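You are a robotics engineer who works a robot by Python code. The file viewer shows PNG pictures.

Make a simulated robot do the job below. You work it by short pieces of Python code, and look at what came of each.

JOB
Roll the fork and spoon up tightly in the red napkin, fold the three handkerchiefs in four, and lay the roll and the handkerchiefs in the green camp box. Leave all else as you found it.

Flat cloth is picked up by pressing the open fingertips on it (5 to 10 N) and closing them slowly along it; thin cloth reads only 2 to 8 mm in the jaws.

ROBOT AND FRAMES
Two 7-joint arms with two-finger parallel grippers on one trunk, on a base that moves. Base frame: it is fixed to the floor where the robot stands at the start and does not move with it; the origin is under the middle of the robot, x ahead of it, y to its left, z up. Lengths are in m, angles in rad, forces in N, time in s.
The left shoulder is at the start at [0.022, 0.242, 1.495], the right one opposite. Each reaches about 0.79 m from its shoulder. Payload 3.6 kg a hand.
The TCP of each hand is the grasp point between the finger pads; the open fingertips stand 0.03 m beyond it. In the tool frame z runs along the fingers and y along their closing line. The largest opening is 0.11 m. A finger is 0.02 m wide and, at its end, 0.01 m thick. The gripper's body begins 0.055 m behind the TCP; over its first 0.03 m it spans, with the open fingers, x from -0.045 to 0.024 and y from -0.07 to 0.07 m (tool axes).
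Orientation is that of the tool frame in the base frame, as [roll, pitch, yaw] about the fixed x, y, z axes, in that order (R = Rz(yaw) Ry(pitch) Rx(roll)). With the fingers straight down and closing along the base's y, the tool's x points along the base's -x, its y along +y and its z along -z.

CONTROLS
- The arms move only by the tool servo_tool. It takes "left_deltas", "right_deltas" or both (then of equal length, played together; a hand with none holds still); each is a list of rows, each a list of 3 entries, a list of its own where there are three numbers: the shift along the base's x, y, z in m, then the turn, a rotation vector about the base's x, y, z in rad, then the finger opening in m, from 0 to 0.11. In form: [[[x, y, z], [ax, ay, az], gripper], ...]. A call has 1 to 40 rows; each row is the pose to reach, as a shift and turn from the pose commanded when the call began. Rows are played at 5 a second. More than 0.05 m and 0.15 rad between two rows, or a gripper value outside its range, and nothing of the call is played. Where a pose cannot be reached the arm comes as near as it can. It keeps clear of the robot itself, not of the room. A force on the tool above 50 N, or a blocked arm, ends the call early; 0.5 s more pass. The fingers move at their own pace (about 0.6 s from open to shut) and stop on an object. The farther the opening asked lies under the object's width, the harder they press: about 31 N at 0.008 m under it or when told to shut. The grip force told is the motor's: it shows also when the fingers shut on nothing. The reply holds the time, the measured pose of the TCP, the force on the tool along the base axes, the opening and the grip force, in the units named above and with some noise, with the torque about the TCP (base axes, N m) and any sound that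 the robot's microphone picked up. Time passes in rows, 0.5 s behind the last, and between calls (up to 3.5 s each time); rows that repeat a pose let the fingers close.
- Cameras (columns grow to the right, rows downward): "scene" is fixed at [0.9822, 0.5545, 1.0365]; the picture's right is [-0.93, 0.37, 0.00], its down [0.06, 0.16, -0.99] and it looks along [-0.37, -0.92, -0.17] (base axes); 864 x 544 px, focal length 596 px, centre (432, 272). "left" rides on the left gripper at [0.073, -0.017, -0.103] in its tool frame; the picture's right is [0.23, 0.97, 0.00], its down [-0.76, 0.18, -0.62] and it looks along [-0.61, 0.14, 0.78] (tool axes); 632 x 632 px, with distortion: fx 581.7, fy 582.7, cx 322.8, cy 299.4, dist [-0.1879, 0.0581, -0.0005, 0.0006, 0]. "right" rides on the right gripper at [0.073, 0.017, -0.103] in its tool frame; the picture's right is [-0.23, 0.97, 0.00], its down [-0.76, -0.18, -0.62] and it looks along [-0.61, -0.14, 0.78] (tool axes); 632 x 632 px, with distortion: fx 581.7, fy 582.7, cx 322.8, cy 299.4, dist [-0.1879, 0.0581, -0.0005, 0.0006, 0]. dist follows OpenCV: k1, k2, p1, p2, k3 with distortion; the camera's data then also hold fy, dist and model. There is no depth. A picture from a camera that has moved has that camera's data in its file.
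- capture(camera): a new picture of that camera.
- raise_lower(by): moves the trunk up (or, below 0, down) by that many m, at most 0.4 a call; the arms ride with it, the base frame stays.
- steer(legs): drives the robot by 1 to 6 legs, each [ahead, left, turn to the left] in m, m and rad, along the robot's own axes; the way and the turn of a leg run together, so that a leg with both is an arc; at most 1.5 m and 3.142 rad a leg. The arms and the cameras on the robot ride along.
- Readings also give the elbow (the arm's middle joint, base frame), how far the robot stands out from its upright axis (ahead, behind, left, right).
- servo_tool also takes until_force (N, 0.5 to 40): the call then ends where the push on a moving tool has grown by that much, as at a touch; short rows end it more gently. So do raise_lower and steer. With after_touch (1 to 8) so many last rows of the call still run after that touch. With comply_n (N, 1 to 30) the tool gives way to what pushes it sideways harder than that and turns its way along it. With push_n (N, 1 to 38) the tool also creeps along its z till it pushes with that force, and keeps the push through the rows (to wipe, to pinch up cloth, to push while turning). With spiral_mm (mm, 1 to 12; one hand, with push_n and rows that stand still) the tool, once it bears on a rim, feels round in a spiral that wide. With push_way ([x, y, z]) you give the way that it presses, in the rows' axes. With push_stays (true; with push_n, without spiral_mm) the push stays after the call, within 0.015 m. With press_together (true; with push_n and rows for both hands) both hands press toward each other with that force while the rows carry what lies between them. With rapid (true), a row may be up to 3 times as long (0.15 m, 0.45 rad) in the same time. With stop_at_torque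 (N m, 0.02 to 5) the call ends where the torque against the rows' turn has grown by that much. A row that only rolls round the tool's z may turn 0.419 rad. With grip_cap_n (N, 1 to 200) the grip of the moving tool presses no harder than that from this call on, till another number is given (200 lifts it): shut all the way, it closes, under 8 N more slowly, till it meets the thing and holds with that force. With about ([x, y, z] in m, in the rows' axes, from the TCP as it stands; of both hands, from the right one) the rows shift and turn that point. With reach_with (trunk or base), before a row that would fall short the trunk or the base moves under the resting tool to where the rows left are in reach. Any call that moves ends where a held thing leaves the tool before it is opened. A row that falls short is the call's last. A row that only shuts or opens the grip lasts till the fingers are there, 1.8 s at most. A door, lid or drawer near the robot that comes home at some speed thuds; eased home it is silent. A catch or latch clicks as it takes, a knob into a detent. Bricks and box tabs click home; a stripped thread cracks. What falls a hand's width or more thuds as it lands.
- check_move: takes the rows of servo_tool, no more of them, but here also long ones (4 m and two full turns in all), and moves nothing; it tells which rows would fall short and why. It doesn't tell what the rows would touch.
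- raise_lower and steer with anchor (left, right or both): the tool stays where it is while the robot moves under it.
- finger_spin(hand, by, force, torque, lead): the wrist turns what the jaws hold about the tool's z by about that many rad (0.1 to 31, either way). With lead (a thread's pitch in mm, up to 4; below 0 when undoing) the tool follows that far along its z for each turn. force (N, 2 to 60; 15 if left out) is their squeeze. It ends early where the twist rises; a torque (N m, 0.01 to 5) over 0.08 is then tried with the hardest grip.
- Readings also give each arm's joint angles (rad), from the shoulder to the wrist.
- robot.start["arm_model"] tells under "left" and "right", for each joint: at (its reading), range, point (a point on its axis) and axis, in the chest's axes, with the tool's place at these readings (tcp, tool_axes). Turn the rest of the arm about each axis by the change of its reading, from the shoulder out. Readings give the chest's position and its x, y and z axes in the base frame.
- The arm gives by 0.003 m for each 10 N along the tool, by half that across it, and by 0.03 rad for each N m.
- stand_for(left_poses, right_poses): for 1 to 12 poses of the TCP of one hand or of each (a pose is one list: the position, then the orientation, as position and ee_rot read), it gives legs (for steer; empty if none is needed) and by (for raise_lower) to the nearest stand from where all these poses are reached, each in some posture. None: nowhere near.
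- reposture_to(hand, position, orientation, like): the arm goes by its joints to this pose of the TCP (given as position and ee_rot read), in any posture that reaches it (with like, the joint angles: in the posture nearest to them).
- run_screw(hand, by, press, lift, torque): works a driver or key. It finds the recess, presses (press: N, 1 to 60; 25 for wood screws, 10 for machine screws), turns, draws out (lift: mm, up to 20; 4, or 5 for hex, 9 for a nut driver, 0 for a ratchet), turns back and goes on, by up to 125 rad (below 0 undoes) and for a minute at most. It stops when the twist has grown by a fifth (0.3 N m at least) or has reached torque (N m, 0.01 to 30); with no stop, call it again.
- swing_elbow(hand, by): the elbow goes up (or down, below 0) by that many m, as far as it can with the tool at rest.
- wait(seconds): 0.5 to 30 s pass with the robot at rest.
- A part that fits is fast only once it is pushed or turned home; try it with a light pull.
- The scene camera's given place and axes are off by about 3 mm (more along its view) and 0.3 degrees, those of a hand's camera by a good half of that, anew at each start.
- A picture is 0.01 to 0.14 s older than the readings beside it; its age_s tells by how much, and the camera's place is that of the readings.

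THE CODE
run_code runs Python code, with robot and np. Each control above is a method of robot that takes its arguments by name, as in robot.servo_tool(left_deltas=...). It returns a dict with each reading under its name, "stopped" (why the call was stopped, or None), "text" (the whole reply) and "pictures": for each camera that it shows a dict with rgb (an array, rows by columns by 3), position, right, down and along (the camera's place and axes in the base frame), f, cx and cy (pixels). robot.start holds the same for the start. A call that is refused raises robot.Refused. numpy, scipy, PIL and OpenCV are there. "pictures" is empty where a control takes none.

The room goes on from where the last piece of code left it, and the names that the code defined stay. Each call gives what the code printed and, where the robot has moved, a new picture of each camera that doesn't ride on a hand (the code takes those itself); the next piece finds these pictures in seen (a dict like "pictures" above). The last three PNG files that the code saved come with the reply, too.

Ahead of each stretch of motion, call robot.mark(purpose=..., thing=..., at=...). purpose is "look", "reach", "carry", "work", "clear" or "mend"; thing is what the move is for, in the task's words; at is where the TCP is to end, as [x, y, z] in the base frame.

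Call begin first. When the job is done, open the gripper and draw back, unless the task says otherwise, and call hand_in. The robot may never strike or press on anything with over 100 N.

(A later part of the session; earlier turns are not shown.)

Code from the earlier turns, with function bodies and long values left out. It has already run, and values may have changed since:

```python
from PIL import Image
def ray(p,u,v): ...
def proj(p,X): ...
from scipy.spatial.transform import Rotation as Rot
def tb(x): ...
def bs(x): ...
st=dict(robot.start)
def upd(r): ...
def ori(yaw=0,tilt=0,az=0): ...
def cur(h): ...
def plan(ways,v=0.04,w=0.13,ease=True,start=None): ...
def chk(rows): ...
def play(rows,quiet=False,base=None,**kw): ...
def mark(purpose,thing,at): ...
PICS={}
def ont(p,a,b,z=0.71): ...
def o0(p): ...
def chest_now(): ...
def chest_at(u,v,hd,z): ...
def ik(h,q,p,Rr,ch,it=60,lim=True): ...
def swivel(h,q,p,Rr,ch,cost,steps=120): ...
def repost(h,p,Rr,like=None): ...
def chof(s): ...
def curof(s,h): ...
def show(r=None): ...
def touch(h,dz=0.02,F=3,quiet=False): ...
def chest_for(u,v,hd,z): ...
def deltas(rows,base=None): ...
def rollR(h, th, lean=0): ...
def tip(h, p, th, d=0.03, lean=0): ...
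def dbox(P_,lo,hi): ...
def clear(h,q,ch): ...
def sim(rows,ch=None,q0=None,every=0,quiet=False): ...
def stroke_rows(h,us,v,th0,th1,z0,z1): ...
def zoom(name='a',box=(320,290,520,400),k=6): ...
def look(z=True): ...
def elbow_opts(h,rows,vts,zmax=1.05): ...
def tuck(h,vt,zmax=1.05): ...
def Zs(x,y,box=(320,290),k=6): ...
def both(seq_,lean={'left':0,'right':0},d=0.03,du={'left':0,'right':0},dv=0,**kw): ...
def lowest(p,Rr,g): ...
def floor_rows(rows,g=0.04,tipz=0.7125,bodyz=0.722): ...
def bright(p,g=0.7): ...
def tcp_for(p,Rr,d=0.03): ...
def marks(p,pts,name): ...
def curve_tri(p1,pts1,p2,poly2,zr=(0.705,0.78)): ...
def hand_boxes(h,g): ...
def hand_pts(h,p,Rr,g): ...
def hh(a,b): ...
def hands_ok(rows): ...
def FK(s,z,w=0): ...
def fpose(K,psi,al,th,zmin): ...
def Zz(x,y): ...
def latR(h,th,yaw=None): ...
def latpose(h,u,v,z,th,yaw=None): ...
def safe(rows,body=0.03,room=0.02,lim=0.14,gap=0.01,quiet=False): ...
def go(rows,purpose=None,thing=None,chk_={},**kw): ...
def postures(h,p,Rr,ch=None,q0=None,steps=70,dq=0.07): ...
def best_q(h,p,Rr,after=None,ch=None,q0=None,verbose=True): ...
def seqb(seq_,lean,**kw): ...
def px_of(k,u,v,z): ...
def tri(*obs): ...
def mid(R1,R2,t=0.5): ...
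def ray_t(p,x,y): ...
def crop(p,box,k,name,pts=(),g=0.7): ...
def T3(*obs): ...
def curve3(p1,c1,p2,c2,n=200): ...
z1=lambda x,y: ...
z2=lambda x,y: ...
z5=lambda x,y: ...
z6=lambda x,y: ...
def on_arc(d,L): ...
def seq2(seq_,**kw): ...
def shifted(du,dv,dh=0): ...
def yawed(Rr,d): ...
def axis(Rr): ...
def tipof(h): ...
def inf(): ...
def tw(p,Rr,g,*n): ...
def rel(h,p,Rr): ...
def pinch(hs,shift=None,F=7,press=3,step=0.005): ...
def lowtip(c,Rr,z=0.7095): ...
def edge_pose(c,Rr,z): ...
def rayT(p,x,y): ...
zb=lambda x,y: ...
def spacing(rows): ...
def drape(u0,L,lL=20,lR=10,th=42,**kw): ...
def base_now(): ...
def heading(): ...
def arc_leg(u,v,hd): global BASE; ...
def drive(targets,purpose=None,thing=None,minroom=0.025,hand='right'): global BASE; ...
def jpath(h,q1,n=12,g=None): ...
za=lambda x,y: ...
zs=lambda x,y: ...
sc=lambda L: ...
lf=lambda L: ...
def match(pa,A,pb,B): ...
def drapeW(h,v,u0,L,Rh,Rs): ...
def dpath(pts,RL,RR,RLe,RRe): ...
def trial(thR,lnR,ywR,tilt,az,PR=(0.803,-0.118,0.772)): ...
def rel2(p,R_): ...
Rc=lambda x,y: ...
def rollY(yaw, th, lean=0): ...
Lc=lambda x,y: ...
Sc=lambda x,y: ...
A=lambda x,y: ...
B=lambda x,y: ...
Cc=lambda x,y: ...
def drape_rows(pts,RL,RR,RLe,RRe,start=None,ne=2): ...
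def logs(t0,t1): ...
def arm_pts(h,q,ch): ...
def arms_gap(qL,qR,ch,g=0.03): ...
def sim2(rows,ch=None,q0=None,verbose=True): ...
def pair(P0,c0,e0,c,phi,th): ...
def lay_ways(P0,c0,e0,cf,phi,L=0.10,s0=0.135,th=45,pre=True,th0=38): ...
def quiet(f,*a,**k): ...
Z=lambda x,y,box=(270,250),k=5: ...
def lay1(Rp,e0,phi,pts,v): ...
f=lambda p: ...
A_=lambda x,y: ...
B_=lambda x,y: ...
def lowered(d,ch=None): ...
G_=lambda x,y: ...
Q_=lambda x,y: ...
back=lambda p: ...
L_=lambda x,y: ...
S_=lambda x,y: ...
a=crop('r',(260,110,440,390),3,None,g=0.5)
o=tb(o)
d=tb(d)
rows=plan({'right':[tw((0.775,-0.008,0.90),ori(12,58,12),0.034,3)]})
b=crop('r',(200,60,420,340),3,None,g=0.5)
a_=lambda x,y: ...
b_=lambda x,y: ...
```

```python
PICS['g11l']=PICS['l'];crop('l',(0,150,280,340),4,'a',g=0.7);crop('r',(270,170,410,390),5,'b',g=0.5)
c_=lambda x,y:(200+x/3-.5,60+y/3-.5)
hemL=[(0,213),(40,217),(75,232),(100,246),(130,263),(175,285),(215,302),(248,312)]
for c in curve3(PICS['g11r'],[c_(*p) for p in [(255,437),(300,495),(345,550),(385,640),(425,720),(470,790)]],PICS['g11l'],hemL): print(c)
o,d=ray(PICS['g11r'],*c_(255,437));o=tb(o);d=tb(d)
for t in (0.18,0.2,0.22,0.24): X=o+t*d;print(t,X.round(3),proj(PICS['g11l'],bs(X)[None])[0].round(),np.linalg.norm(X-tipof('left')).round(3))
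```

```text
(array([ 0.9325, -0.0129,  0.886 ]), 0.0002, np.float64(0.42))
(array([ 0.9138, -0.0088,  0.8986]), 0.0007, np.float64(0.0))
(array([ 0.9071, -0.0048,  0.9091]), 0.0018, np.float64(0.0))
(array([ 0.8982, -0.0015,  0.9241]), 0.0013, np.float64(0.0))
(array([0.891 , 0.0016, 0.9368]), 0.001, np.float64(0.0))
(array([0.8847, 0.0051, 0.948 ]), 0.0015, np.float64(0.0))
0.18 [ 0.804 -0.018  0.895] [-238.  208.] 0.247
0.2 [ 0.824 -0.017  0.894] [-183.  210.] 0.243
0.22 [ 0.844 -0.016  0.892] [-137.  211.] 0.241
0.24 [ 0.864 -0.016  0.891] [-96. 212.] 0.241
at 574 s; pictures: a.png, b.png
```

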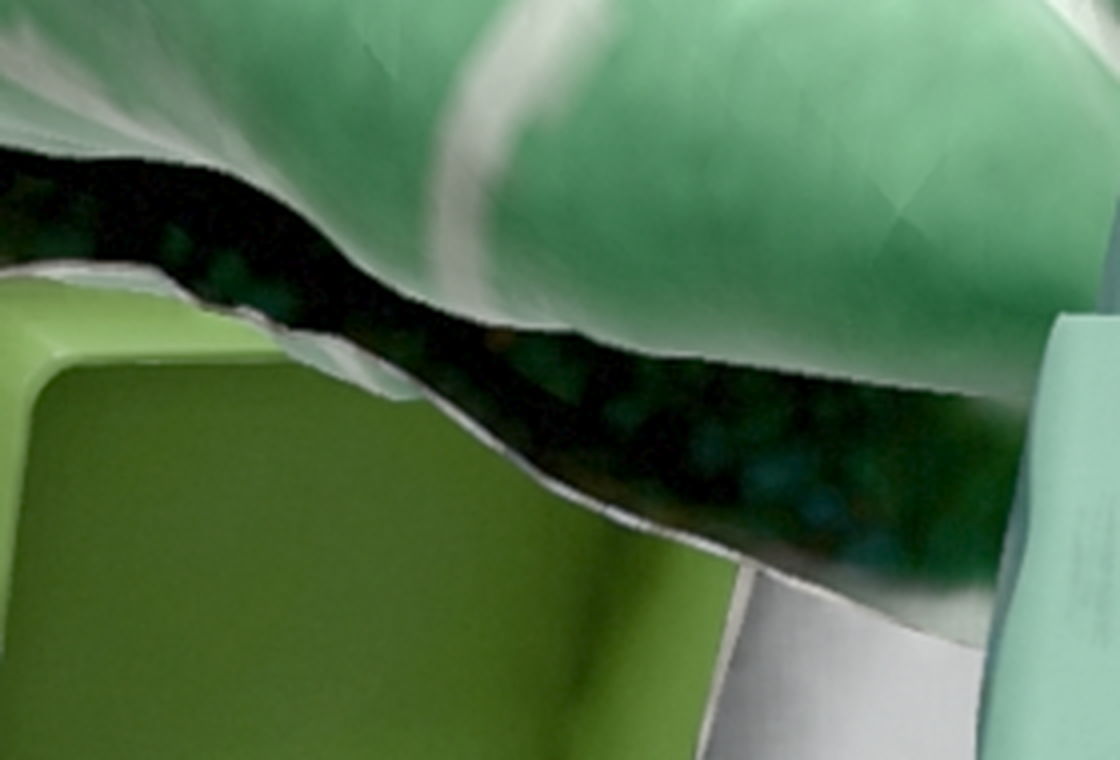

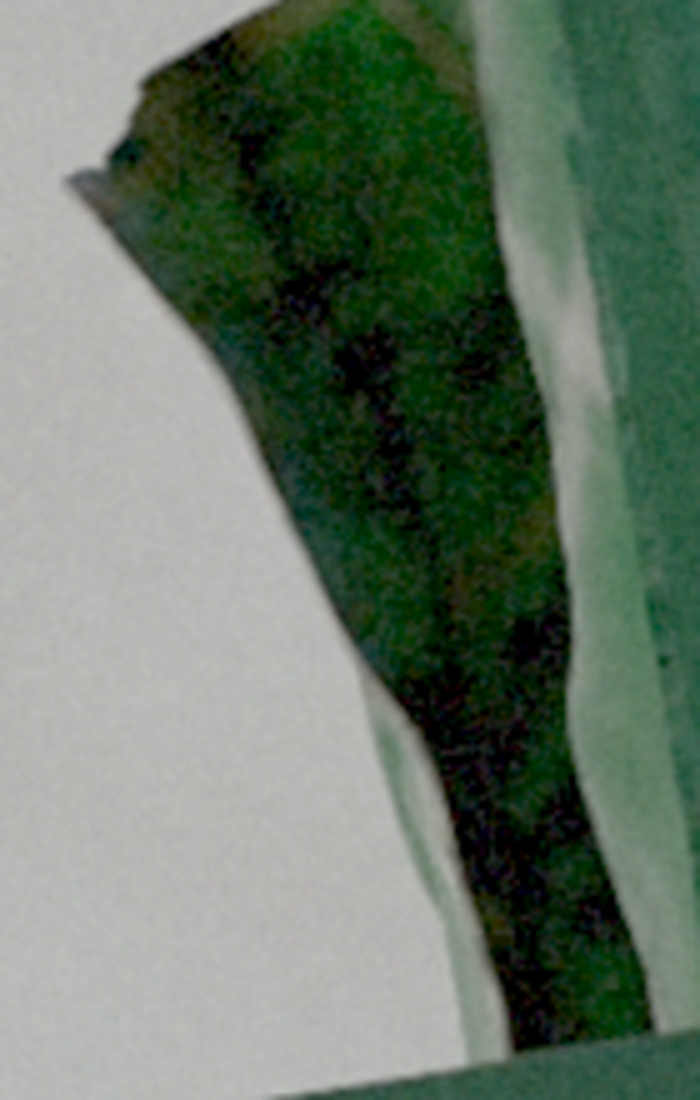

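```python
RRg=ori(3,62,3);Mg=RRg.as_matrix()
rows=plan({'right':[tw((0.805,-0.024,0.903),RRg,0.03,3)]});sim2(rows)
r=go(rows,'reach','green handkerchief: the second corner')
look(False);PICS['g12r']=PICS['r'];crop('r',(230,100,430,360),4,'a',g=0.5);zoom('b',(300,220,450,320),6)
```

```text
arms gap 0.125 (row 2)
right q [ 0.38  0.08 -0.77  1.85 -0.13 -1.46  1.28] err 0.0000 elbow [ 0.442 -0.253  0.92 ] room 0.069 body 0.079 limit 0.49
hands gap 0.122 (row 2), lowest body z 0.869, room 0.223
  >> right joints allow a turn about the tool's z of: [0.698, -6.109]
l [0.8497 0.0472 1.1375] z [ 0.69  0.41 -0.59] x [-0.4   0.9   0.16] w 0.0015 g 30.8 F [0.2 0.2 0.4] elb [0.611 0.233 1.192] q [ 1.59  0.02 -1.33  1.43  1.4  -2.44  0.71]
r [ 0.7786 -0.0252  0.918 ] z [ 0.88  0.04 -0.47] x [-0.47 -0.02 -0.88] w 0.0287 g 0.0 F [ 0.6  1.2 -0.2] elb [ 0.441 -0.25   0.92 ] q [ 0.38  0.08 -0.77  1.85 -0.14 -1.46  1.27]
t 574.7 base [ 0.258 -0.02 ] 5.0 chest [ 0.301 -0.017  1.219] cx [ 0.989  0.087 -0.12 ]
at 575 s; pictures: scene, r.png, a.png, b.png
```

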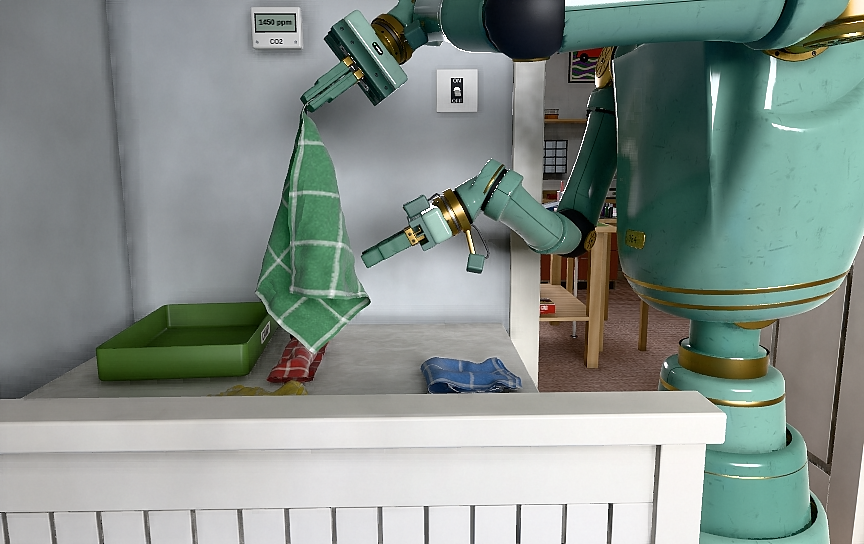

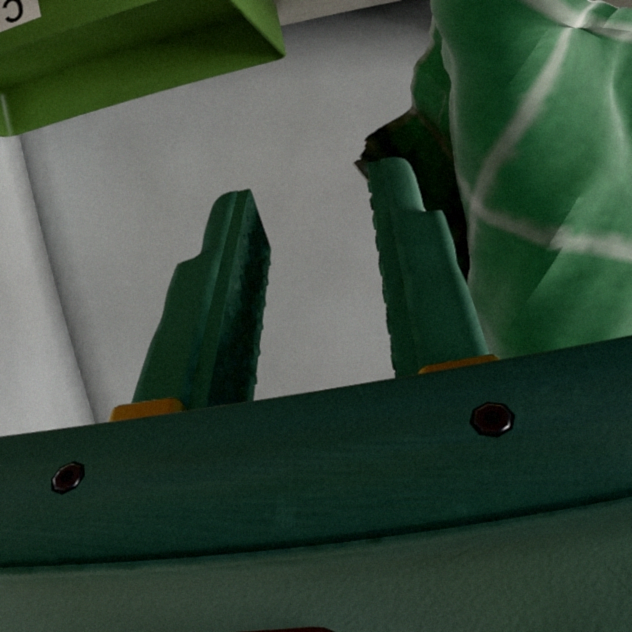

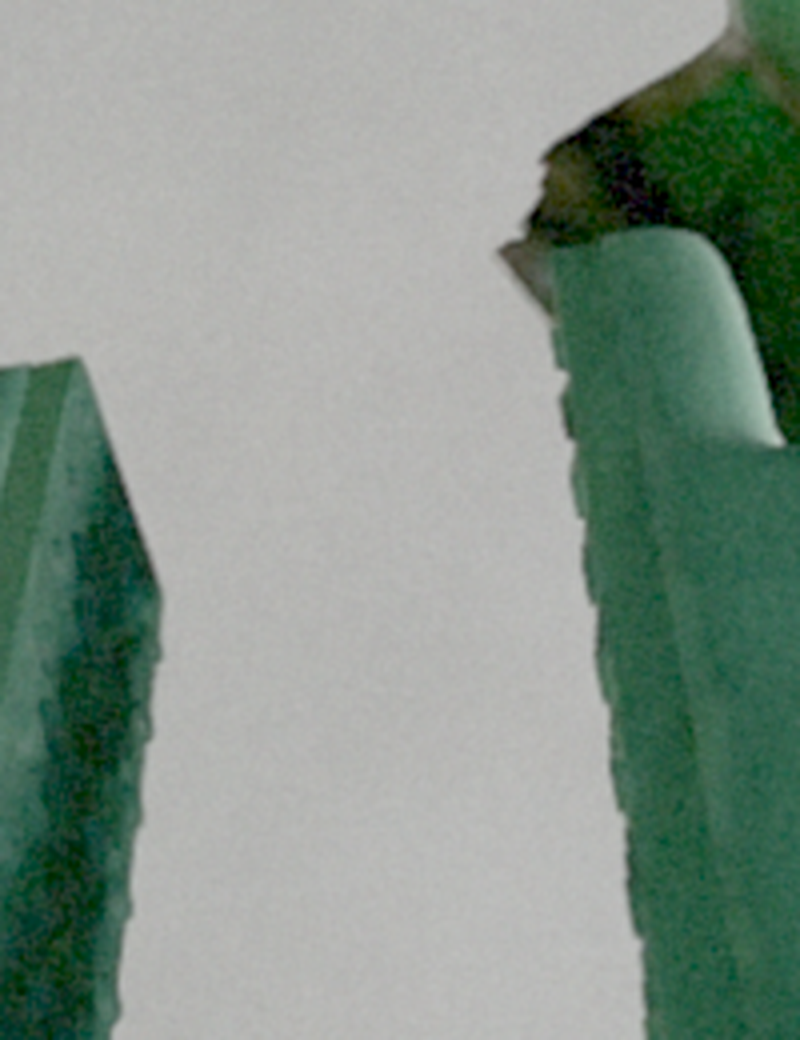

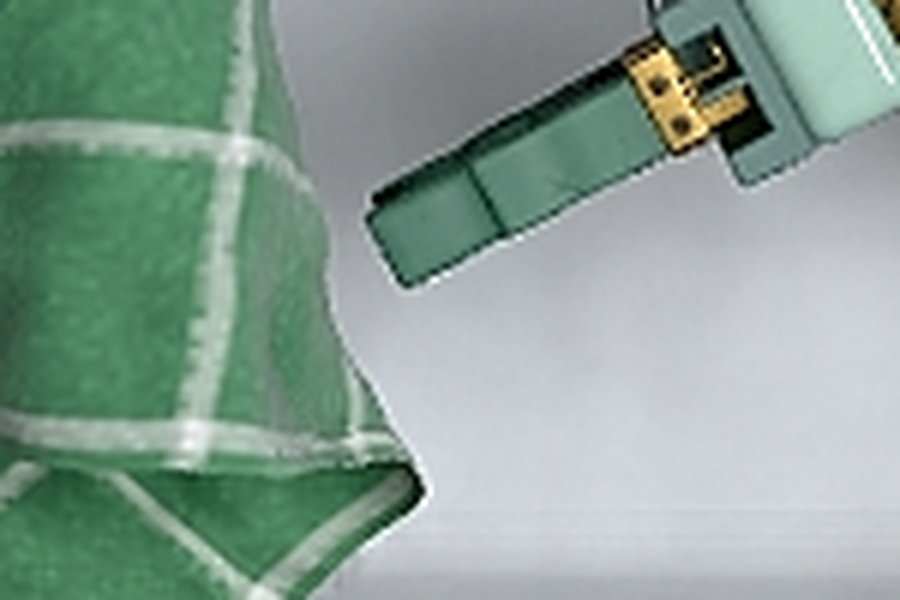

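```python
d_=lambda x,y:('g12r',230+x/4-.5,100+y/4-.5);e_=lambda x,y:('g11r',200+x/3-.5,60+y/3-.5)
print(tb(PICS['g11r']['position']),tb(PICS['g12r']['position']))
print('C',T3(d_(497,250),e_(249,438)),T3(d_(497,250),e_(249,438),a_(193,210)))
print('side',T3(d_(541,160),e_(294,380)))
print('notch',T3(d_(522,238),e_(272,430)))
print('kink',T3(d_(730,32),e_(422,302)))
o,d=ray(PICS['g12r'],*d_(497,250)[1:]);o=tb(o);d=tb(d)
for t in (0.16,0.18,0.2,0.22,0.24): X=o+t*d;print(t,X.round(3),(proj(PICS['g11r'],bs(X)[None])[0]+.5-[200,60])*3,(proj(PICS['g9r'],bs(X)[None])[0]+.5-[260,110])*3)
```

```text
[ 0.625 -0.025  0.908] [ 0.654 -0.015  0.902]
C (array([-0.0192, -0.0333,  0.9451]), [0.0176, 0.0176]) (array([ 0.8497, -0.0142,  0.8919]), [0.0004, 0.0026, 0.0024])
side (array([ 0.8595, -0.009 ,  0.8849]), [0.0002, 0.0002])
notch (array([ 0.75  , -0.0161,  0.8979]), [0.0028, 0.0028])
kink (array([ 0.7327, -0.0074,  0.8933]), [0.0017, 0.0017])
0.16 [ 0.814 -0.014  0.894] [279.40960327 422.8714949 ] [208.3737045  178.91885761]
0.18 [ 0.834 -0.014  0.893] [272.09755813 428.90292333] [190.40320731 203.1747304 ]
0.2 [ 0.854 -0.014  0.892] [266.06156652 433.88487602] [175.27894916 223.6209721 ]
0.22 [ 0.874 -0.014  0.891] [260.99450971 438.06925541] [162.37724478 241.08581604]
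0.24 [ 0.894 -0.014  0.89 ] [256.68047799 441.63334116] [151.24353807 256.17457148]
at 575 s; pictures: none, as the robot has not moved
```

```python
zoom('b',(235,200,385,360),6);PICS['g12s']=PICS['sz']
o,d=ray(PICS['g12r'],*d_(730,32)[1:]);o=tb(o);d=tb(d)
for t in (0.24,0.27,0.3,0.33): X=o+t*d;print(t,X.round(3),((proj(PICS['g12s'],bs(X)[None])[0]+.5-[235,200])*6).round())
o,d=ray(PICS['g12r'],*d_(541,160)[1:]);o=tb(o);d=tb(d)
for t in (0.2,0.24,0.27,0.3): X=o+t*d;print('side',t,X.round(3),((proj(PICS['g12s'],bs(X)[None])[0]+.5-[235,200])*6).round())
```

```text
0.24 [0.891 0.013 0.874] [421. 509.]
0.27 [0.92  0.016 0.87 ] [295. 527.]
0.3 [0.95  0.02  0.867] [168. 544.]
0.33 [0.979 0.023 0.863] [ 40. 563.]
side 0.2 [ 0.853 -0.009  0.885] [588. 445.]
side 0.24 [ 0.893 -0.008  0.882] [426. 460.]
side 0.27 [ 0.923 -0.007  0.88 ] [303. 471.]
side 0.3 [ 0.953 -0.006  0.877] [181. 482.]
at 575 s; pictures: b.png
```

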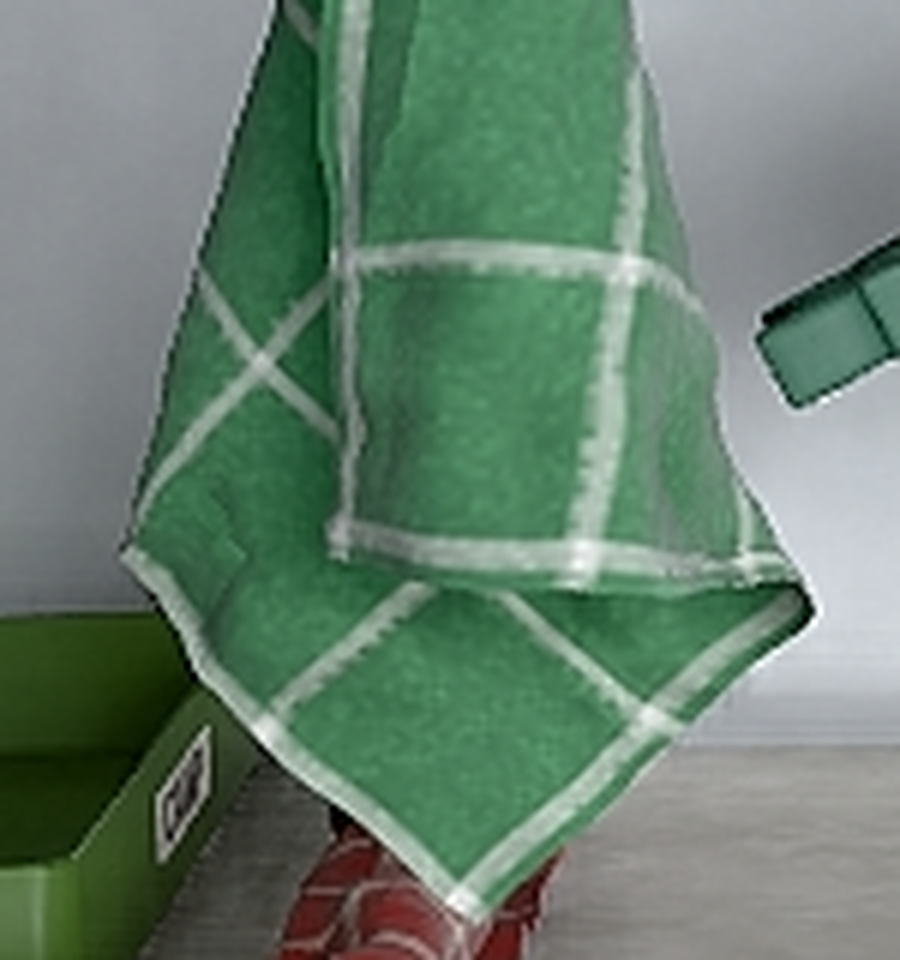

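```python
RRg=ori(3,69,3)*Rot.from_rotvec([0,0,0]);RRg=Rot.from_rotvec(axis(RRg)*np.radians(-10))*RRg;Mg=RRg.as_matrix();print(Mg.round(2))
Cg=np.array([0.846,-0.014,0.8925]);tg=Cg+0.016*Mg[:,2]-0.003*Mg[:,0]+[0,0.001,0]
rows=plan({'right':[tw(tg-0.028*Mg[:,2]-[0,0.002,0],RRg,0.028,2),tw(tg,RRg,0.026,3)]});sim2(rows)
r=go(rows,'reach','green handkerchief: the second corner')
look(False);crop('r',(200,80,460,380),3.5,'a',g=0.5);zoom('b',(280,220,430,320),6)
```

```text
[[-0.34 -0.11  0.93]
 [-0.19  0.98  0.05]
 [-0.92 -0.16 -0.36]]
arms gap 0.125 (row 3)
right q [ 0.54  0.11 -0.87  1.58 -0.28 -1.26  1.28] err 0.0001 elbow [ 0.487 -0.255  0.94 ] room 0.070 body 0.085 limit 0.50
hands gap 0.124 (row 0), lowest body z 0.832, room 0.199
  >> right joints allow a turn about the tool's z of: [1.222, -5.76]
l [0.8498 0.0473 1.1376] z [ 0.69  0.41 -0.59] x [-0.4   0.9   0.16] w 0.0015 g 31.0 F [-0.1  0.2  0.5] elb [0.611 0.233 1.192] q [ 1.59  0.02 -1.33  1.43  1.4  -2.44  0.71]
r [ 0.8336 -0.013   0.9002] z [ 0.93  0.04 -0.36] x [-0.35 -0.19 -0.92] w 0.0258 g 0.0 F [ 0.8  1.2 -0.3] elb [ 0.486 -0.254  0.94 ] q [ 0.54  0.11 -0.88  1.57 -0.28 -1.27  1.29]
t 576.4 base [ 0.258 -0.02 ] 5.0 chest [ 0.301 -0.017  1.22 ] cx [ 0.989  0.087 -0.12 ]
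at 576 s; pictures: scene, r.png, a.png, b.png
```

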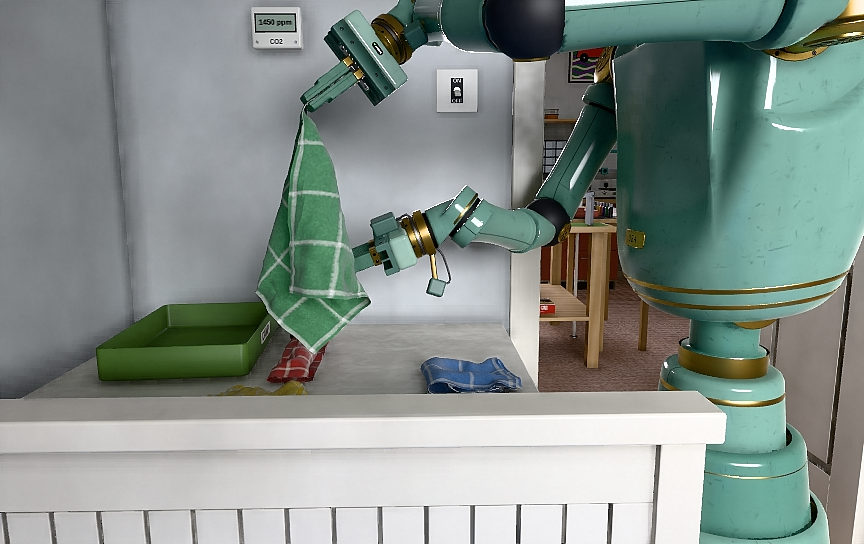

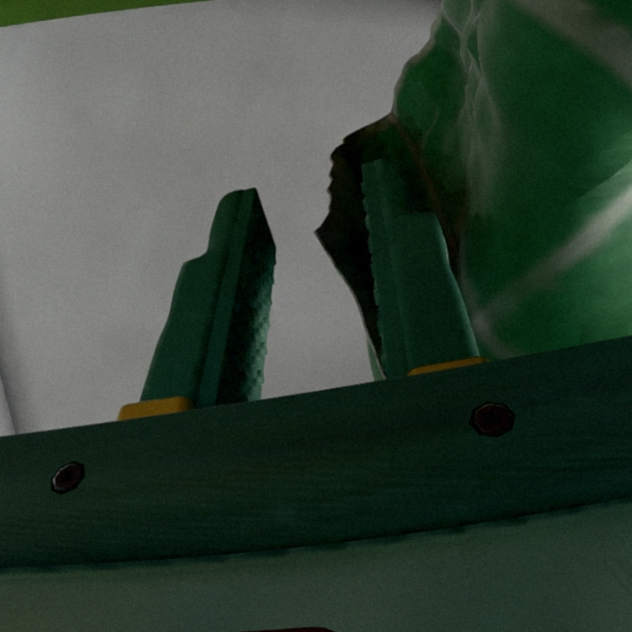

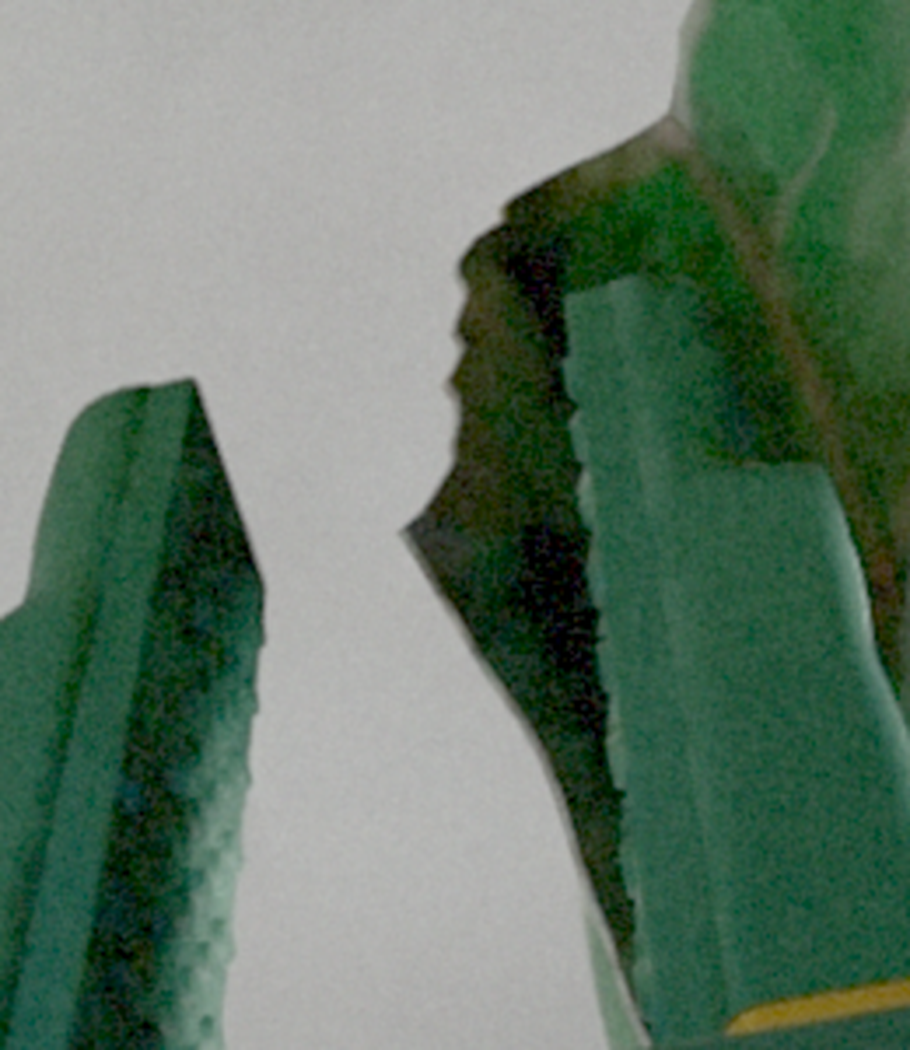

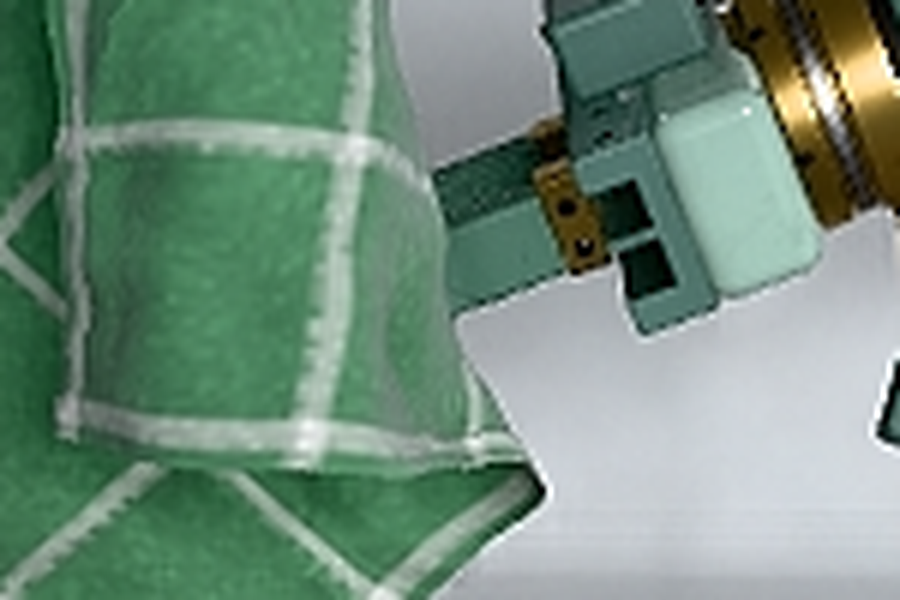

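```python
PICS['g13r']=PICS['r'];f_=lambda x,y:('g13r',200+x/3.5-.5,80+y/3.5-.5)
C=T3(f_(401,531),d_(497,250));print(C,T3(f_(401,531),e_(249,438)))
p,R_=cur('right');print('in tool, from tip',(R_.inv().apply(C[0]-tipof('right'))).round(4))
```

```text
(array([ 0.8544, -0.0144,  0.893 ]), [0.001, 0.001]) (array([ 0.8529, -0.0157,  0.8926]), [0.0015, 0.0015])
in tool, from tip [-0.0003 -0.0025 -0.0081]
at 576 s; pictures: none, as the robot has not moved
```

```python
p,R_=cur('right');pg=p+R_.apply([-0.003,-0.001,0.007])
r=go({'right':[(pg,R_,0.02)]},'reach','green handkerchief: the second corner')
r=play({'right':[(pg,R_,0.0)]})
look(False);crop('r',(200,80,460,380),2.5,'a',g=0.5);
```

```text
right q [ 0.56  0.11 -0.87  1.55 -0.27 -1.25  1.29] err 0.0002 elbow [ 0.492 -0.253  0.943] room 0.079 body 0.096 limit 0.51
hands gap 0.126 (row 0), lowest body z 0.833, room 0.199
  >> right joints allow a turn about the tool's z of: [1.222, -5.76]
l [0.8496 0.0473 1.1376] z [ 0.69  0.41 -0.59] x [-0.4   0.9   0.16] w 0.0015 g 30.9 F [ 0.1 -0.1  0.4] elb [0.611 0.233 1.192] q [ 1.59  0.02 -1.33  1.43  1.4  -2.44  0.71]
r [ 0.8409 -0.0133  0.9005] z [ 0.93  0.05 -0.36] x [-0.34 -0.19 -0.92] w 0.0197 g 0.1 F [ 0.7  1.2 -0.3] elb [ 0.492 -0.255  0.943] q [ 0.56  0.11 -0.87  1.55 -0.27 -1.24  1.28]
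t 577.0 base [ 0.258 -0.02 ] 5.0 chest [ 0.301 -0.017  1.22 ] cx [ 0.989  0.087 -0.12 ]
  >> right joints allow a turn about the tool's z of: [1.222, -5.76]
l [0.8498 0.0473 1.1375] z [ 0.69  0.41 -0.59] x [-0.4   0.9   0.16] w 0.0015 g 31.5 F [0.2 0.2 0.3] elb [0.611 0.233 1.192] q [ 1.59  0.02 -1.33  1.43  1.4  -2.44  0.71]
r [ 0.8419 -0.0132  0.9003] z [ 0.93  0.04 -0.36] x [-0.35 -0.19 -0.92] w 0.0017 g 31.1 F [ 0.8  1.1 -0.2] elb [ 0.492 -0.253  0.943] q [ 0.56  0.1  -0.87  1.55 -0.27 -1.25  1.29]
t 577.8 base [ 0.258 -0.02 ] 5.0 chest [ 0.301 -0.017  1.22 ] cx [ 0.989  0.087 -0.12 ]
at 578 s; pictures: scene, l.png, r.png, a.png
```

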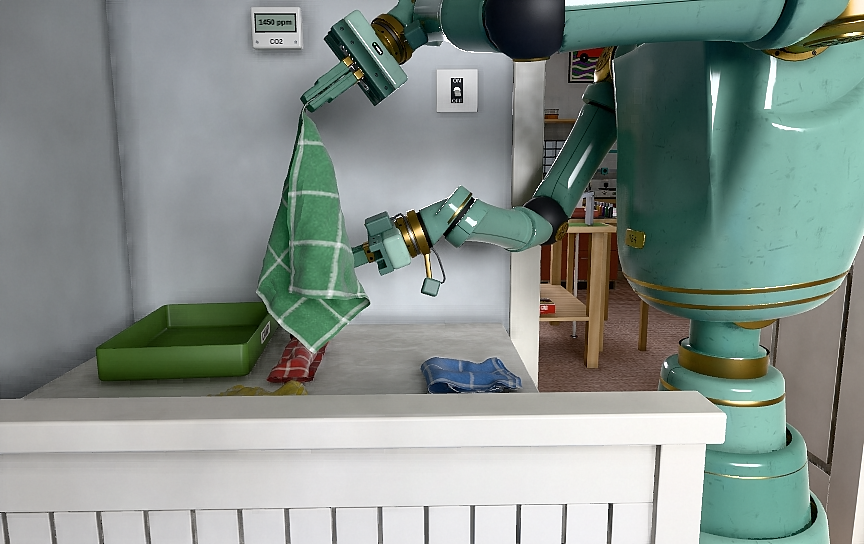

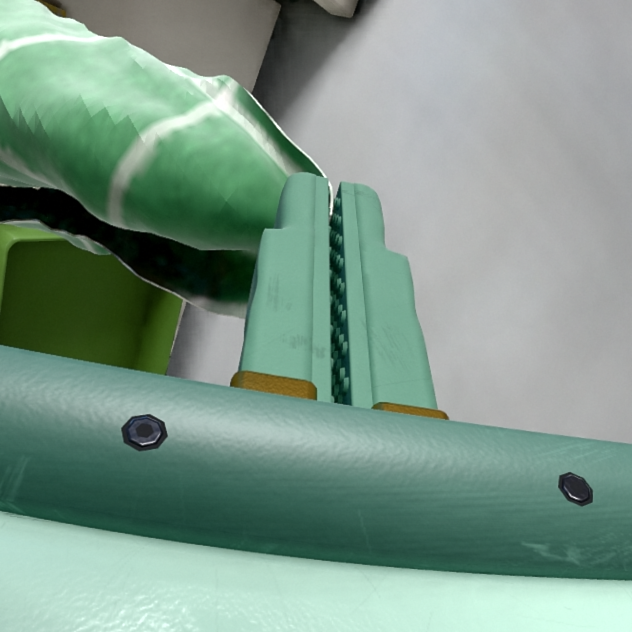

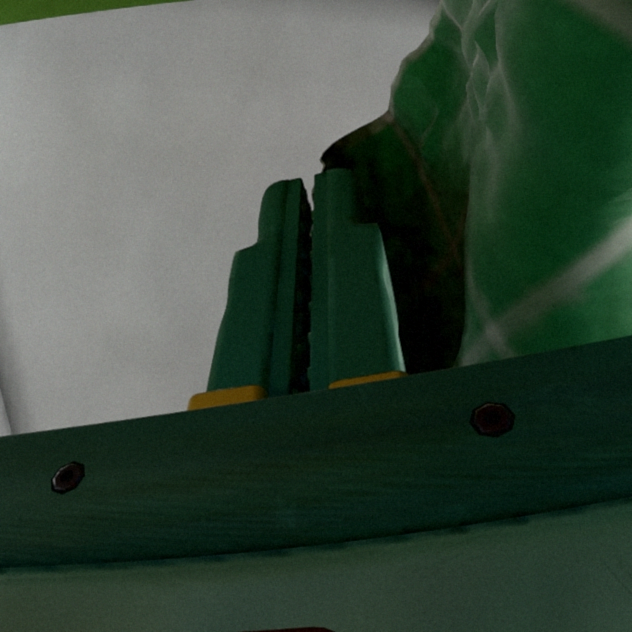

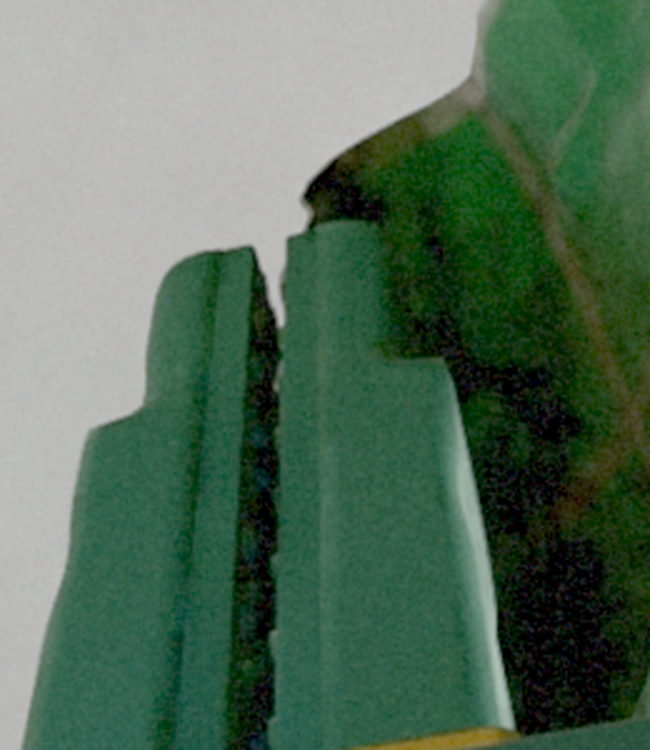

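```python
RL0=rollR('left',40,3);RR0=rollR('right',40,0);vl,vr=0.092,-0.150
def both(pts,RL,RR): return {'left':[tw((u,vl,z),RL,0,n) for u,z,n in pts],'right':[tw((u,vr,z),RR,0,n) for u,z,n in pts]}
WL=[tw((0.845,0.085,1.075),mid(cur('left')[1],RL0,0.5),0,5),tw((0.80,vl,1.005),RL0,0,6)]
WR=[tw((0.84,-0.105,0.935),mid(cur('right')[1],RR0,0.5),0,5),tw((0.80,vr,1.005),RR0,0,6)]
rows=plan({'left':WL,'right':WR},w=0.14);print(spacing(rows));q1=sim(rows);sim2(rows);hands_ok(rows);s1={h:rows[h][-1][:2] for h in rows}
DP=[(0.735,0.975,4),(0.742,0.946,3),(0.777,0.929,3),(0.846,0.855,6),(0.85,0.825,3),(0.812,0.797,3),(0.775,0.76,3),(0.757,0.726,3)]
r2=plan(both(DP,RL0,RR0),start=s1);sim(r2,q0=q1,every=4);hands_ok(r2)
ch=chest_now()
for q,el in postures('right',*s1['right'],q0=q1['right'])[::2]:
    if -0.31<el[1]<-0.15 and el[2]<1.03: sim({'right':r2['right']},q0={'right':q},quiet=True);print(q.round(2),el.round(3),inf())
```

```text
[0.239, 0.237, 0.237, 0.237, 0.237, 0.236, 0.235, 0.235, 0.236, 0.237, 0.239, 0.242]
left q [ 1.28  0.48 -1.25  1.96  1.22 -1.88  0.24] err 0.0000 elbow [0.557 0.367 1.111] room 0.258 body 0.140 limit 0.46
right q [ 0.94  0.6  -0.85  2.15  1.26 -2.24  0.29] err 0.0000 elbow [ 0.566 -0.393  1.047] room -0.055 body 0.110 limit 0.36
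arms gap 0.106 (row 2)
hands gap 0.110 (row 2), lowest body z 0.843, room 0.164
    0 [ 1.26  0.5  -1.27  2.06  1.23 -1.93  0.32] 0.0 [0.551 0.374 1.105] 0.254 0.177
    4 [ 1.18  0.54 -1.33  2.18  1.14 -1.96  0.42] 0.0 [0.535 0.383 1.084] 0.236 0.145
    8 [ 1.14  0.52 -1.35  2.04  1.01 -1.8   0.3 ] 0.0 [0.533 0.377 1.075] 0.225 0.174
    12 [ 1.13  0.45 -1.37  1.76  0.89 -1.54  0.11] 0.0 [0.54  0.358 1.067] 0.21 0.183
    16 [ 1.1   0.38 -1.41  1.54  0.77 -1.32  0.  ] 0.0 [0.542 0.338 1.054] 0.189 0.172
    20 [ 1.03  0.39 -1.44  1.53  0.66 -1.27  0.04] 0.0 [0.528 0.338 1.036] 0.161 0.169
    24 [ 0.9   0.43 -1.49  1.61  0.5  -1.27  0.16] 0.0 [0.499 0.347 1.009] 0.122 0.167
left q [ 0.84  0.42 -1.52  1.55  0.4  -1.21  0.2 ] err 0.0002 elbow [0.487 0.342 0.995] room 0.096 body 0.143 limit 0.32
    0 [ 0.9   0.62 -0.87  2.24  1.28 -2.31  0.38] 0.0 [ 0.557 -0.399  1.041] -0.051 0.182
    4 [ 0.79  0.65 -0.93  2.35  1.17 -2.3   0.45] 0.0 [ 0.533 -0.41   1.023] -0.065 0.15
    8 [ 0.78  0.66 -0.96  2.22  1.   -2.07  0.29] 0.0 [ 0.53  -0.412  1.022] -0.068 0.178
    12 [ 0.81  0.62 -1.    1.96  0.84 -1.77  0.09] 0.0 [ 0.539 -0.401  1.022] -0.059 0.193
    16 [ 0.81  0.58 -1.06  1.74  0.7  -1.53 -0.01] 0.0 [ 0.541 -0.387  1.015] -0.051 0.186
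    20 [ 0.74  0.58 -1.1   1.73  0.59 -1.46  0.02] 0.0 [ 0.525 -0.389  1.002] -0.057 0.182
    24 [ 0.61  0.6  -1.15  1.78  0.42 -1.42  0.12] 0.0 [ 0.493 -0.397  0.983] -0.065 0.178
right q [ 0.56  0.59 -1.19  1.72  0.32 -1.34  0.16] err 0.0002 elbow [ 0.481 -0.394  0.973] room -0.068 body 0.148 limit 0.15
hands gap 0.153 (row 0), lowest body z 0.743, room 0.028
[ 0.65  0.24 -0.44  2.15  1.07 -2.49 -0.02] [ 0.523 -0.301  0.966] {'right': [0.0002, -0.036, 0.119, 0.15]}
[ 0.62  0.16 -0.39  2.15  1.   -2.49 -0.1 ] [ 0.516 -0.281  0.958] {'right': [0.0002, -0.027, 0.104, 0.15]}
[ 0.59  0.1  -0.34  2.15  0.94 -2.49 -0.19] [ 0.508 -0.261  0.952] {'right': [0.0002, -0.017, 0.09, 0.15]}
[ 0.57  0.03 -0.29  2.15  0.87 -2.48 -0.27] [ 0.502 -0.242  0.949] {'right': [0.0002, -0.006, 0.077, 0.15]}
[ 0.55 -0.03 -0.25  2.15  0.79 -2.46 -0.36] [ 0.495 -0.224  0.946] {'right': [0.0002, 0.007, 0.064, 0.15]}
[ 0.54 -0.1  -0.21  2.15  0.72 -2.44 -0.45] [ 0.489 -0.207  0.946] {'right': [0.0002, 0.021, 0.05, 0.15]}
[ 0.52 -0.16 -0.18  2.15  0.65 -2.41 -0.54] [ 0.483 -0.189  0.946] {'right': [0.0002, 0.036, 0.035, 0.15]}
[ 0.51 -0.22 -0.14  2.15  0.57 -2.37 -0.63] [ 0.478 -0.173  0.948] {'right': [0.0002, 0.053, 0.02, 0.15]}
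[ 0.51 -0.27 -0.11  2.15  0.5  -2.33 -0.72] [ 0.473 -0.156  0.951] {'right': [0.0002, 0.07, 0.003, 0.11]}
at 578 s; pictures: none, as the robot has not moved
```

```python
BASE=base_now();ch=chest_now()
P=postures('right',*cur('right'));low=min(P,key=lambda x:x[1][2]);print('lowest now',low[0].round(2),low[1].round(3),np.round(clear('right',low[0],ch),3))
def scan(chd,rowsR,start):
    out=[]
    for q,el in postures('right',*start,ch=chd,q0=ik('right',[0.55,-0.03,-0.25,2.0,0.79,-2.3,-0.36],*start,chd)[0]):
        if el[2]<1.05:
            sim({'right':rowsR},chd,{'right':q},quiet=True);e,a,b,l=inf()['right']
            if e<0.002 and l>0.12: out.append((min(a,b),q.round(2),el.round(3),a,b,l))
    return max(out,key=lambda x:x[0]) if out else None
for tgt in ((0.258,-0.02,5),(0.22,-0.02,3),(0.19,-0.015,3),(0.21,0.0,0)):
    chd,_=shifted(tgt[0]-BASE[0],tgt[1]-BASE[1],tgt[2]-heading())
    for ln in (0,-10):
        Rr=rollR('right',42,ln);s={'right':(tcp_for((0.77,vr,0.99),Rr),Rr)}
        r2=plan({'right':both(DP,RL0,Rr)['right']},start=s);print(tgt,ln,scan(chd,r2['right'],s['right']))
```

```text
lowest now [ 0.36 -0.14 -0.53  1.55 -0.49 -0.99  0.89] [ 0.434 -0.191  0.925] [0.127 0.037]
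(0.258, -0.02, 5) 0 (0.035, array([ 0.4 , -0.12, -0.24,  2.27,  0.59, -2.34, -0.54]), array([ 0.449, -0.203,  0.928]), 0.035, 0.04, 0.14)
(0.258, -0.02, 5) -10 (0.035, array([ 0.43, -0.13, -0.36,  2.2 ,  0.41, -2.4 , -0.44]), array([ 0.455, -0.196,  0.932]), 0.035, 0.038, 0.21)
(0.22, -0.02, 3) 0 (0.05, array([ 0.51, -0.1 , -0.25,  2.1 ,  0.58, -2.23, -0.58]), array([ 0.436, -0.212,  0.941]), 0.05, 0.055, 0.29)
(0.22, -0.02, 3) -10 (0.052, array([ 0.53, -0.12, -0.35,  2.03,  0.41, -2.29, -0.48]), array([ 0.442, -0.203,  0.946]), 0.054, 0.052, 0.27)
(0.19, -0.015, 3) 0 (0.063, array([ 0.58, -0.07, -0.23,  1.98,  0.58, -2.15, -0.61]), array([ 0.426, -0.216,  0.951]), 0.063, 0.067, 0.32)
(0.19, -0.015, 3) -10 (0.063, array([ 0.61, -0.1 , -0.33,  1.92,  0.41, -2.22, -0.5 ]), array([ 0.432, -0.205,  0.957]), 0.069, 0.063, 0.29)
(0.21, 0.0, 0) 0 (0.062, array([ 0.56, -0.05, -0.27,  2.03,  0.64, -2.19, -0.58]), array([ 0.43 , -0.218,  0.948]), 0.062, 0.069, 0.34)
(0.21, 0.0, 0) -10 (0.064, array([ 0.59, -0.08, -0.38,  1.97,  0.47, -2.25, -0.48]), array([ 0.436, -0.206,  0.953]), 0.066, 0.064, 0.31)
at 578 s; pictures: none, as the robot has not moved
```

```python
tgt=(0.208,-0.005,1.5);drive([tgt]);chd=drive.ch;s=drive.s
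RL0=rollR('left',42,3)
for ln in (0,-8):
  RR0=rollR('right',42,ln)
  for qs in (np.array(st['right_joint angles']),min(P,key=lambda x:abs(x[1][2]-low[1][2]-0.002)+(x[1][1]>low[1][1]))[0],low[0]):
    WL=[tw((0.81,0.075,1.07),mid(s['left'][1],RL0,0.5),0,5),tw((0.775,vl,0.995),RL0,0,6)]
    WR=[tw((0.81,-0.115,0.93),mid(s['right'][1],RR0,0.5),0,5),tw((0.775,vr,0.995),RR0,0,6)]
    rows=plan({'left':WL,'right':WR},w=0.14,start=s);q1=sim(rows,chd,{'right':qs},quiet=True);i1=inf()['right'];s1={h:rows[h][-1][:2] for h in rows}
    r2=plan(both(DP,RL0,RR0),start=s1);sim(r2,chd,q1,quiet=True);print(ln,qs.round(2),i1,q1['right'].round(2),inf())
print(spacing(rows))
```

```text
legs [[-0.049, 0.018, -0.062]] arm room {'left': 0.312, 'right': 0.08} hand room 0.199 tips {'left': array([0.824, 0.037, 1.12 ]), 'right': array([ 0.819, -0.035,  0.889])}
0 [ 0.56  0.1  -0.87  1.55 -0.27 -1.25  1.29] [0.0, -0.062, 0.11, 0.49] [ 1.02  0.59 -0.96  2.02  1.12 -1.99  0.13] {'left': [0.0002, 0.096, 0.158, 0.45], 'right': [0.0002, -0.068, 0.166, 0.35]}
0 [ 0.41 -0.06 -0.63  1.55 -0.43 -1.07  1.01] [0.0, -0.011, 0.072, 0.42] [ 0.78  0.38 -0.64  2.02  1.   -2.16 -0.07] {'left': [0.0002, 0.096, 0.158, 0.45], 'right': [0.0002, -0.026, 0.146, 0.35]}
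0 [ 0.36 -0.14 -0.53  1.55 -0.49 -0.99  0.89] [0.0, 0.017, 0.054, 0.34] [ 0.7   0.27 -0.52  2.02  0.93 -2.2  -0.19] {'left': [0.0002, 0.096, 0.158, 0.45], 'right': [0.0002, -0.001, 0.136, 0.35]}
-8 [ 0.56  0.1  -0.87  1.55 -0.27 -1.25  1.29] [0.0, -0.023, 0.109, 0.54] [ 0.94  0.43 -0.86  1.98  1.08 -2.29  0.2 ] {'left': [0.0002, 0.096, 0.158, 0.45], 'right': [0.0002, -0.033, 0.155, 0.4]}
-8 [ 0.41 -0.06 -0.63  1.55 -0.43 -1.07  1.01] [0.0, 0.032, 0.071, 0.41] [ 0.72  0.19 -0.56  1.98  0.83 -2.35 -0.11] {'left': [0.0002, 0.096, 0.158, 0.45], 'right': [0.0002, 0.011, 0.12, 0.4]}
-8 [ 0.36 -0.14 -0.53  1.55 -0.49 -0.99  0.89] [0.0, 0.06, 0.052, 0.33] [ 0.66  0.09 -0.46  1.98  0.71 -2.33 -0.25] {'left': [0.0002, 0.096, 0.158, 0.45], 'right': [0.0002, 0.027, 0.099, 0.4]}
[0.239, 0.237, 0.237, 0.237, 0.237, 0.236, 0.235, 0.235, 0.236, 0.237, 0.239, 0.242]
at 578 s; pictures: none, as the robot has not moved
```

```python
def tuck(extra=0.0):
    P=postures('right',*cur('right'));low=min(P,key=lambda x:x[1][2]);ez=tb(st['right_elbow'])[2]
    print('lowest',low[0].round(2),low[1].round(3),np.round(clear('right',low[0],chest_now()),3))
    r=upd(robot.swing_elbow(hand='right',by=float(low[1][2]-ez-extra)));show(r);return r
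r=drive([tgt],'carry','green handkerchief: step back for the first fold')
if r is not None and not r['stopped']:
    mark('work','green handkerchief: spread it between the hands',tcp_for((0.775,vr,0.995),RR0));r=tuck(0.001)
    RR0=rollR('right',42,-11)
    WL=[tw((0.81,0.075,1.07),mid(cur('left')[1],RL0,0.5),0,5),tw((0.775,vl,0.995),RL0,0,6)]
    WR=[tw((0.81,-0.115,0.93),mid(cur('right')[1],RR0,0.5),0,5),tw((0.775,vr,0.995),RR0,0,6)]
    rows=plan({'left':WL,'right':WR},w=0.14);print(spacing(rows))
    if sim2(rows)>0.03: r=go(rows,'work','green handkerchief: spread it between the hands',chk_={'room':0.035})
```

```text
legs [[-0.049, 0.018, -0.062]] arm room {'left': 0.312, 'right': 0.08} hand room 0.199 tips {'left': array([0.824, 0.037, 1.12 ]), 'right': array([ 0.819, -0.035,  0.889])}
l [0.7998 0.0246 1.1386] z [ 0.72  0.36 -0.59] x [-0.34  0.93  0.16] w 0.0015 g 31.0 F [-0.2  0.5  0.3] elb [0.575 0.225 1.192] q [ 1.59  0.02 -1.33  1.43  1.4  -2.44  0.71]
r [ 0.7889 -0.0349  0.9013] z [ 0.93 -0.02 -0.36] x [-0.36 -0.17 -0.92] w 0.0017 g 31.0 F [ 0.6  1.4 -0.1] elb [ 0.425 -0.252  0.943] q [ 0.56  0.1  -0.87  1.55 -0.27 -1.25  1.28]
t 579.1 base [ 0.206 -0.005] 1.4 chest [ 0.248 -0.005  1.22 ] cx [ 0.993  0.025 -0.119]
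lowest [ 0.36 -0.14 -0.53  1.55 -0.49 -0.99  0.89] [ 0.371 -0.186  0.926] [0.164 0.037]
l [0.8014 0.0245 1.1372] z [ 0.72  0.36 -0.59] x [-0.34  0.93  0.16] w 0.0015 g 31.3 F [ 0.2 -0.   0.3] elb [0.575 0.225 1.192] q [ 1.59  0.02 -1.33  1.43  1.4  -2.44  0.71]
r [ 0.7902 -0.035   0.9004] z [ 0.93 -0.02 -0.36] x [-0.36 -0.17 -0.92] w 0.0017 g 30.8 F [ 0.8  1.5 -0.5] elb [ 0.397 -0.221  0.93 ] q [ 0.45 -0.01 -0.69  1.55 -0.39 -1.12  1.08]
t 580.2 base [ 0.206 -0.005] 1.4 chest [ 0.25  -0.005  1.219] cx [ 0.992  0.025 -0.12 ]
[0.238, 0.237, 0.237, 0.237, 0.237, 0.236, 0.235, 0.235, 0.236, 0.237, 0.239, 0.242]
arms gap 0.094 (row 3)
left q [ 1.28  0.5  -1.28  1.92  1.14 -1.8   0.24] err 0.0000 elbow [0.526 0.371 1.111] room 0.259 body 0.140 limit 0.46
right q [ 0.75  0.18 -0.6   1.95  0.83 -2.41 -0.04] err 0.0000 elbow [ 0.478 -0.282  0.981] room 0.030 body 0.080 limit 0.45
NOT SAFE right (np.float64(0.0), np.float64(0.03), np.float64(0.08), np.float64(0.45))
hands gap 0.103 (row 3), lowest body z 0.843, room 0.187
at 580 s; pictures: scene
```

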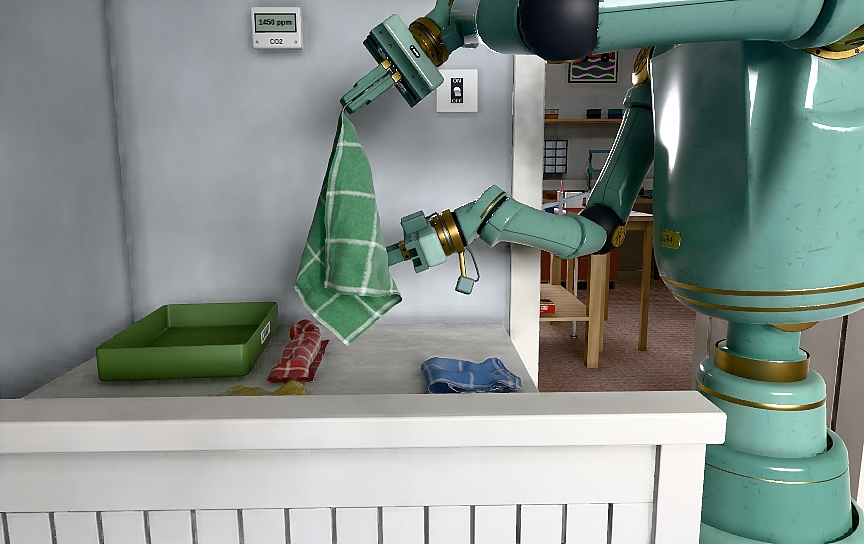

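```python
look();zoom('a',(290,170,520,410),4)
```

```text
at 582 s; pictures: l.png, r.png, a.png
```

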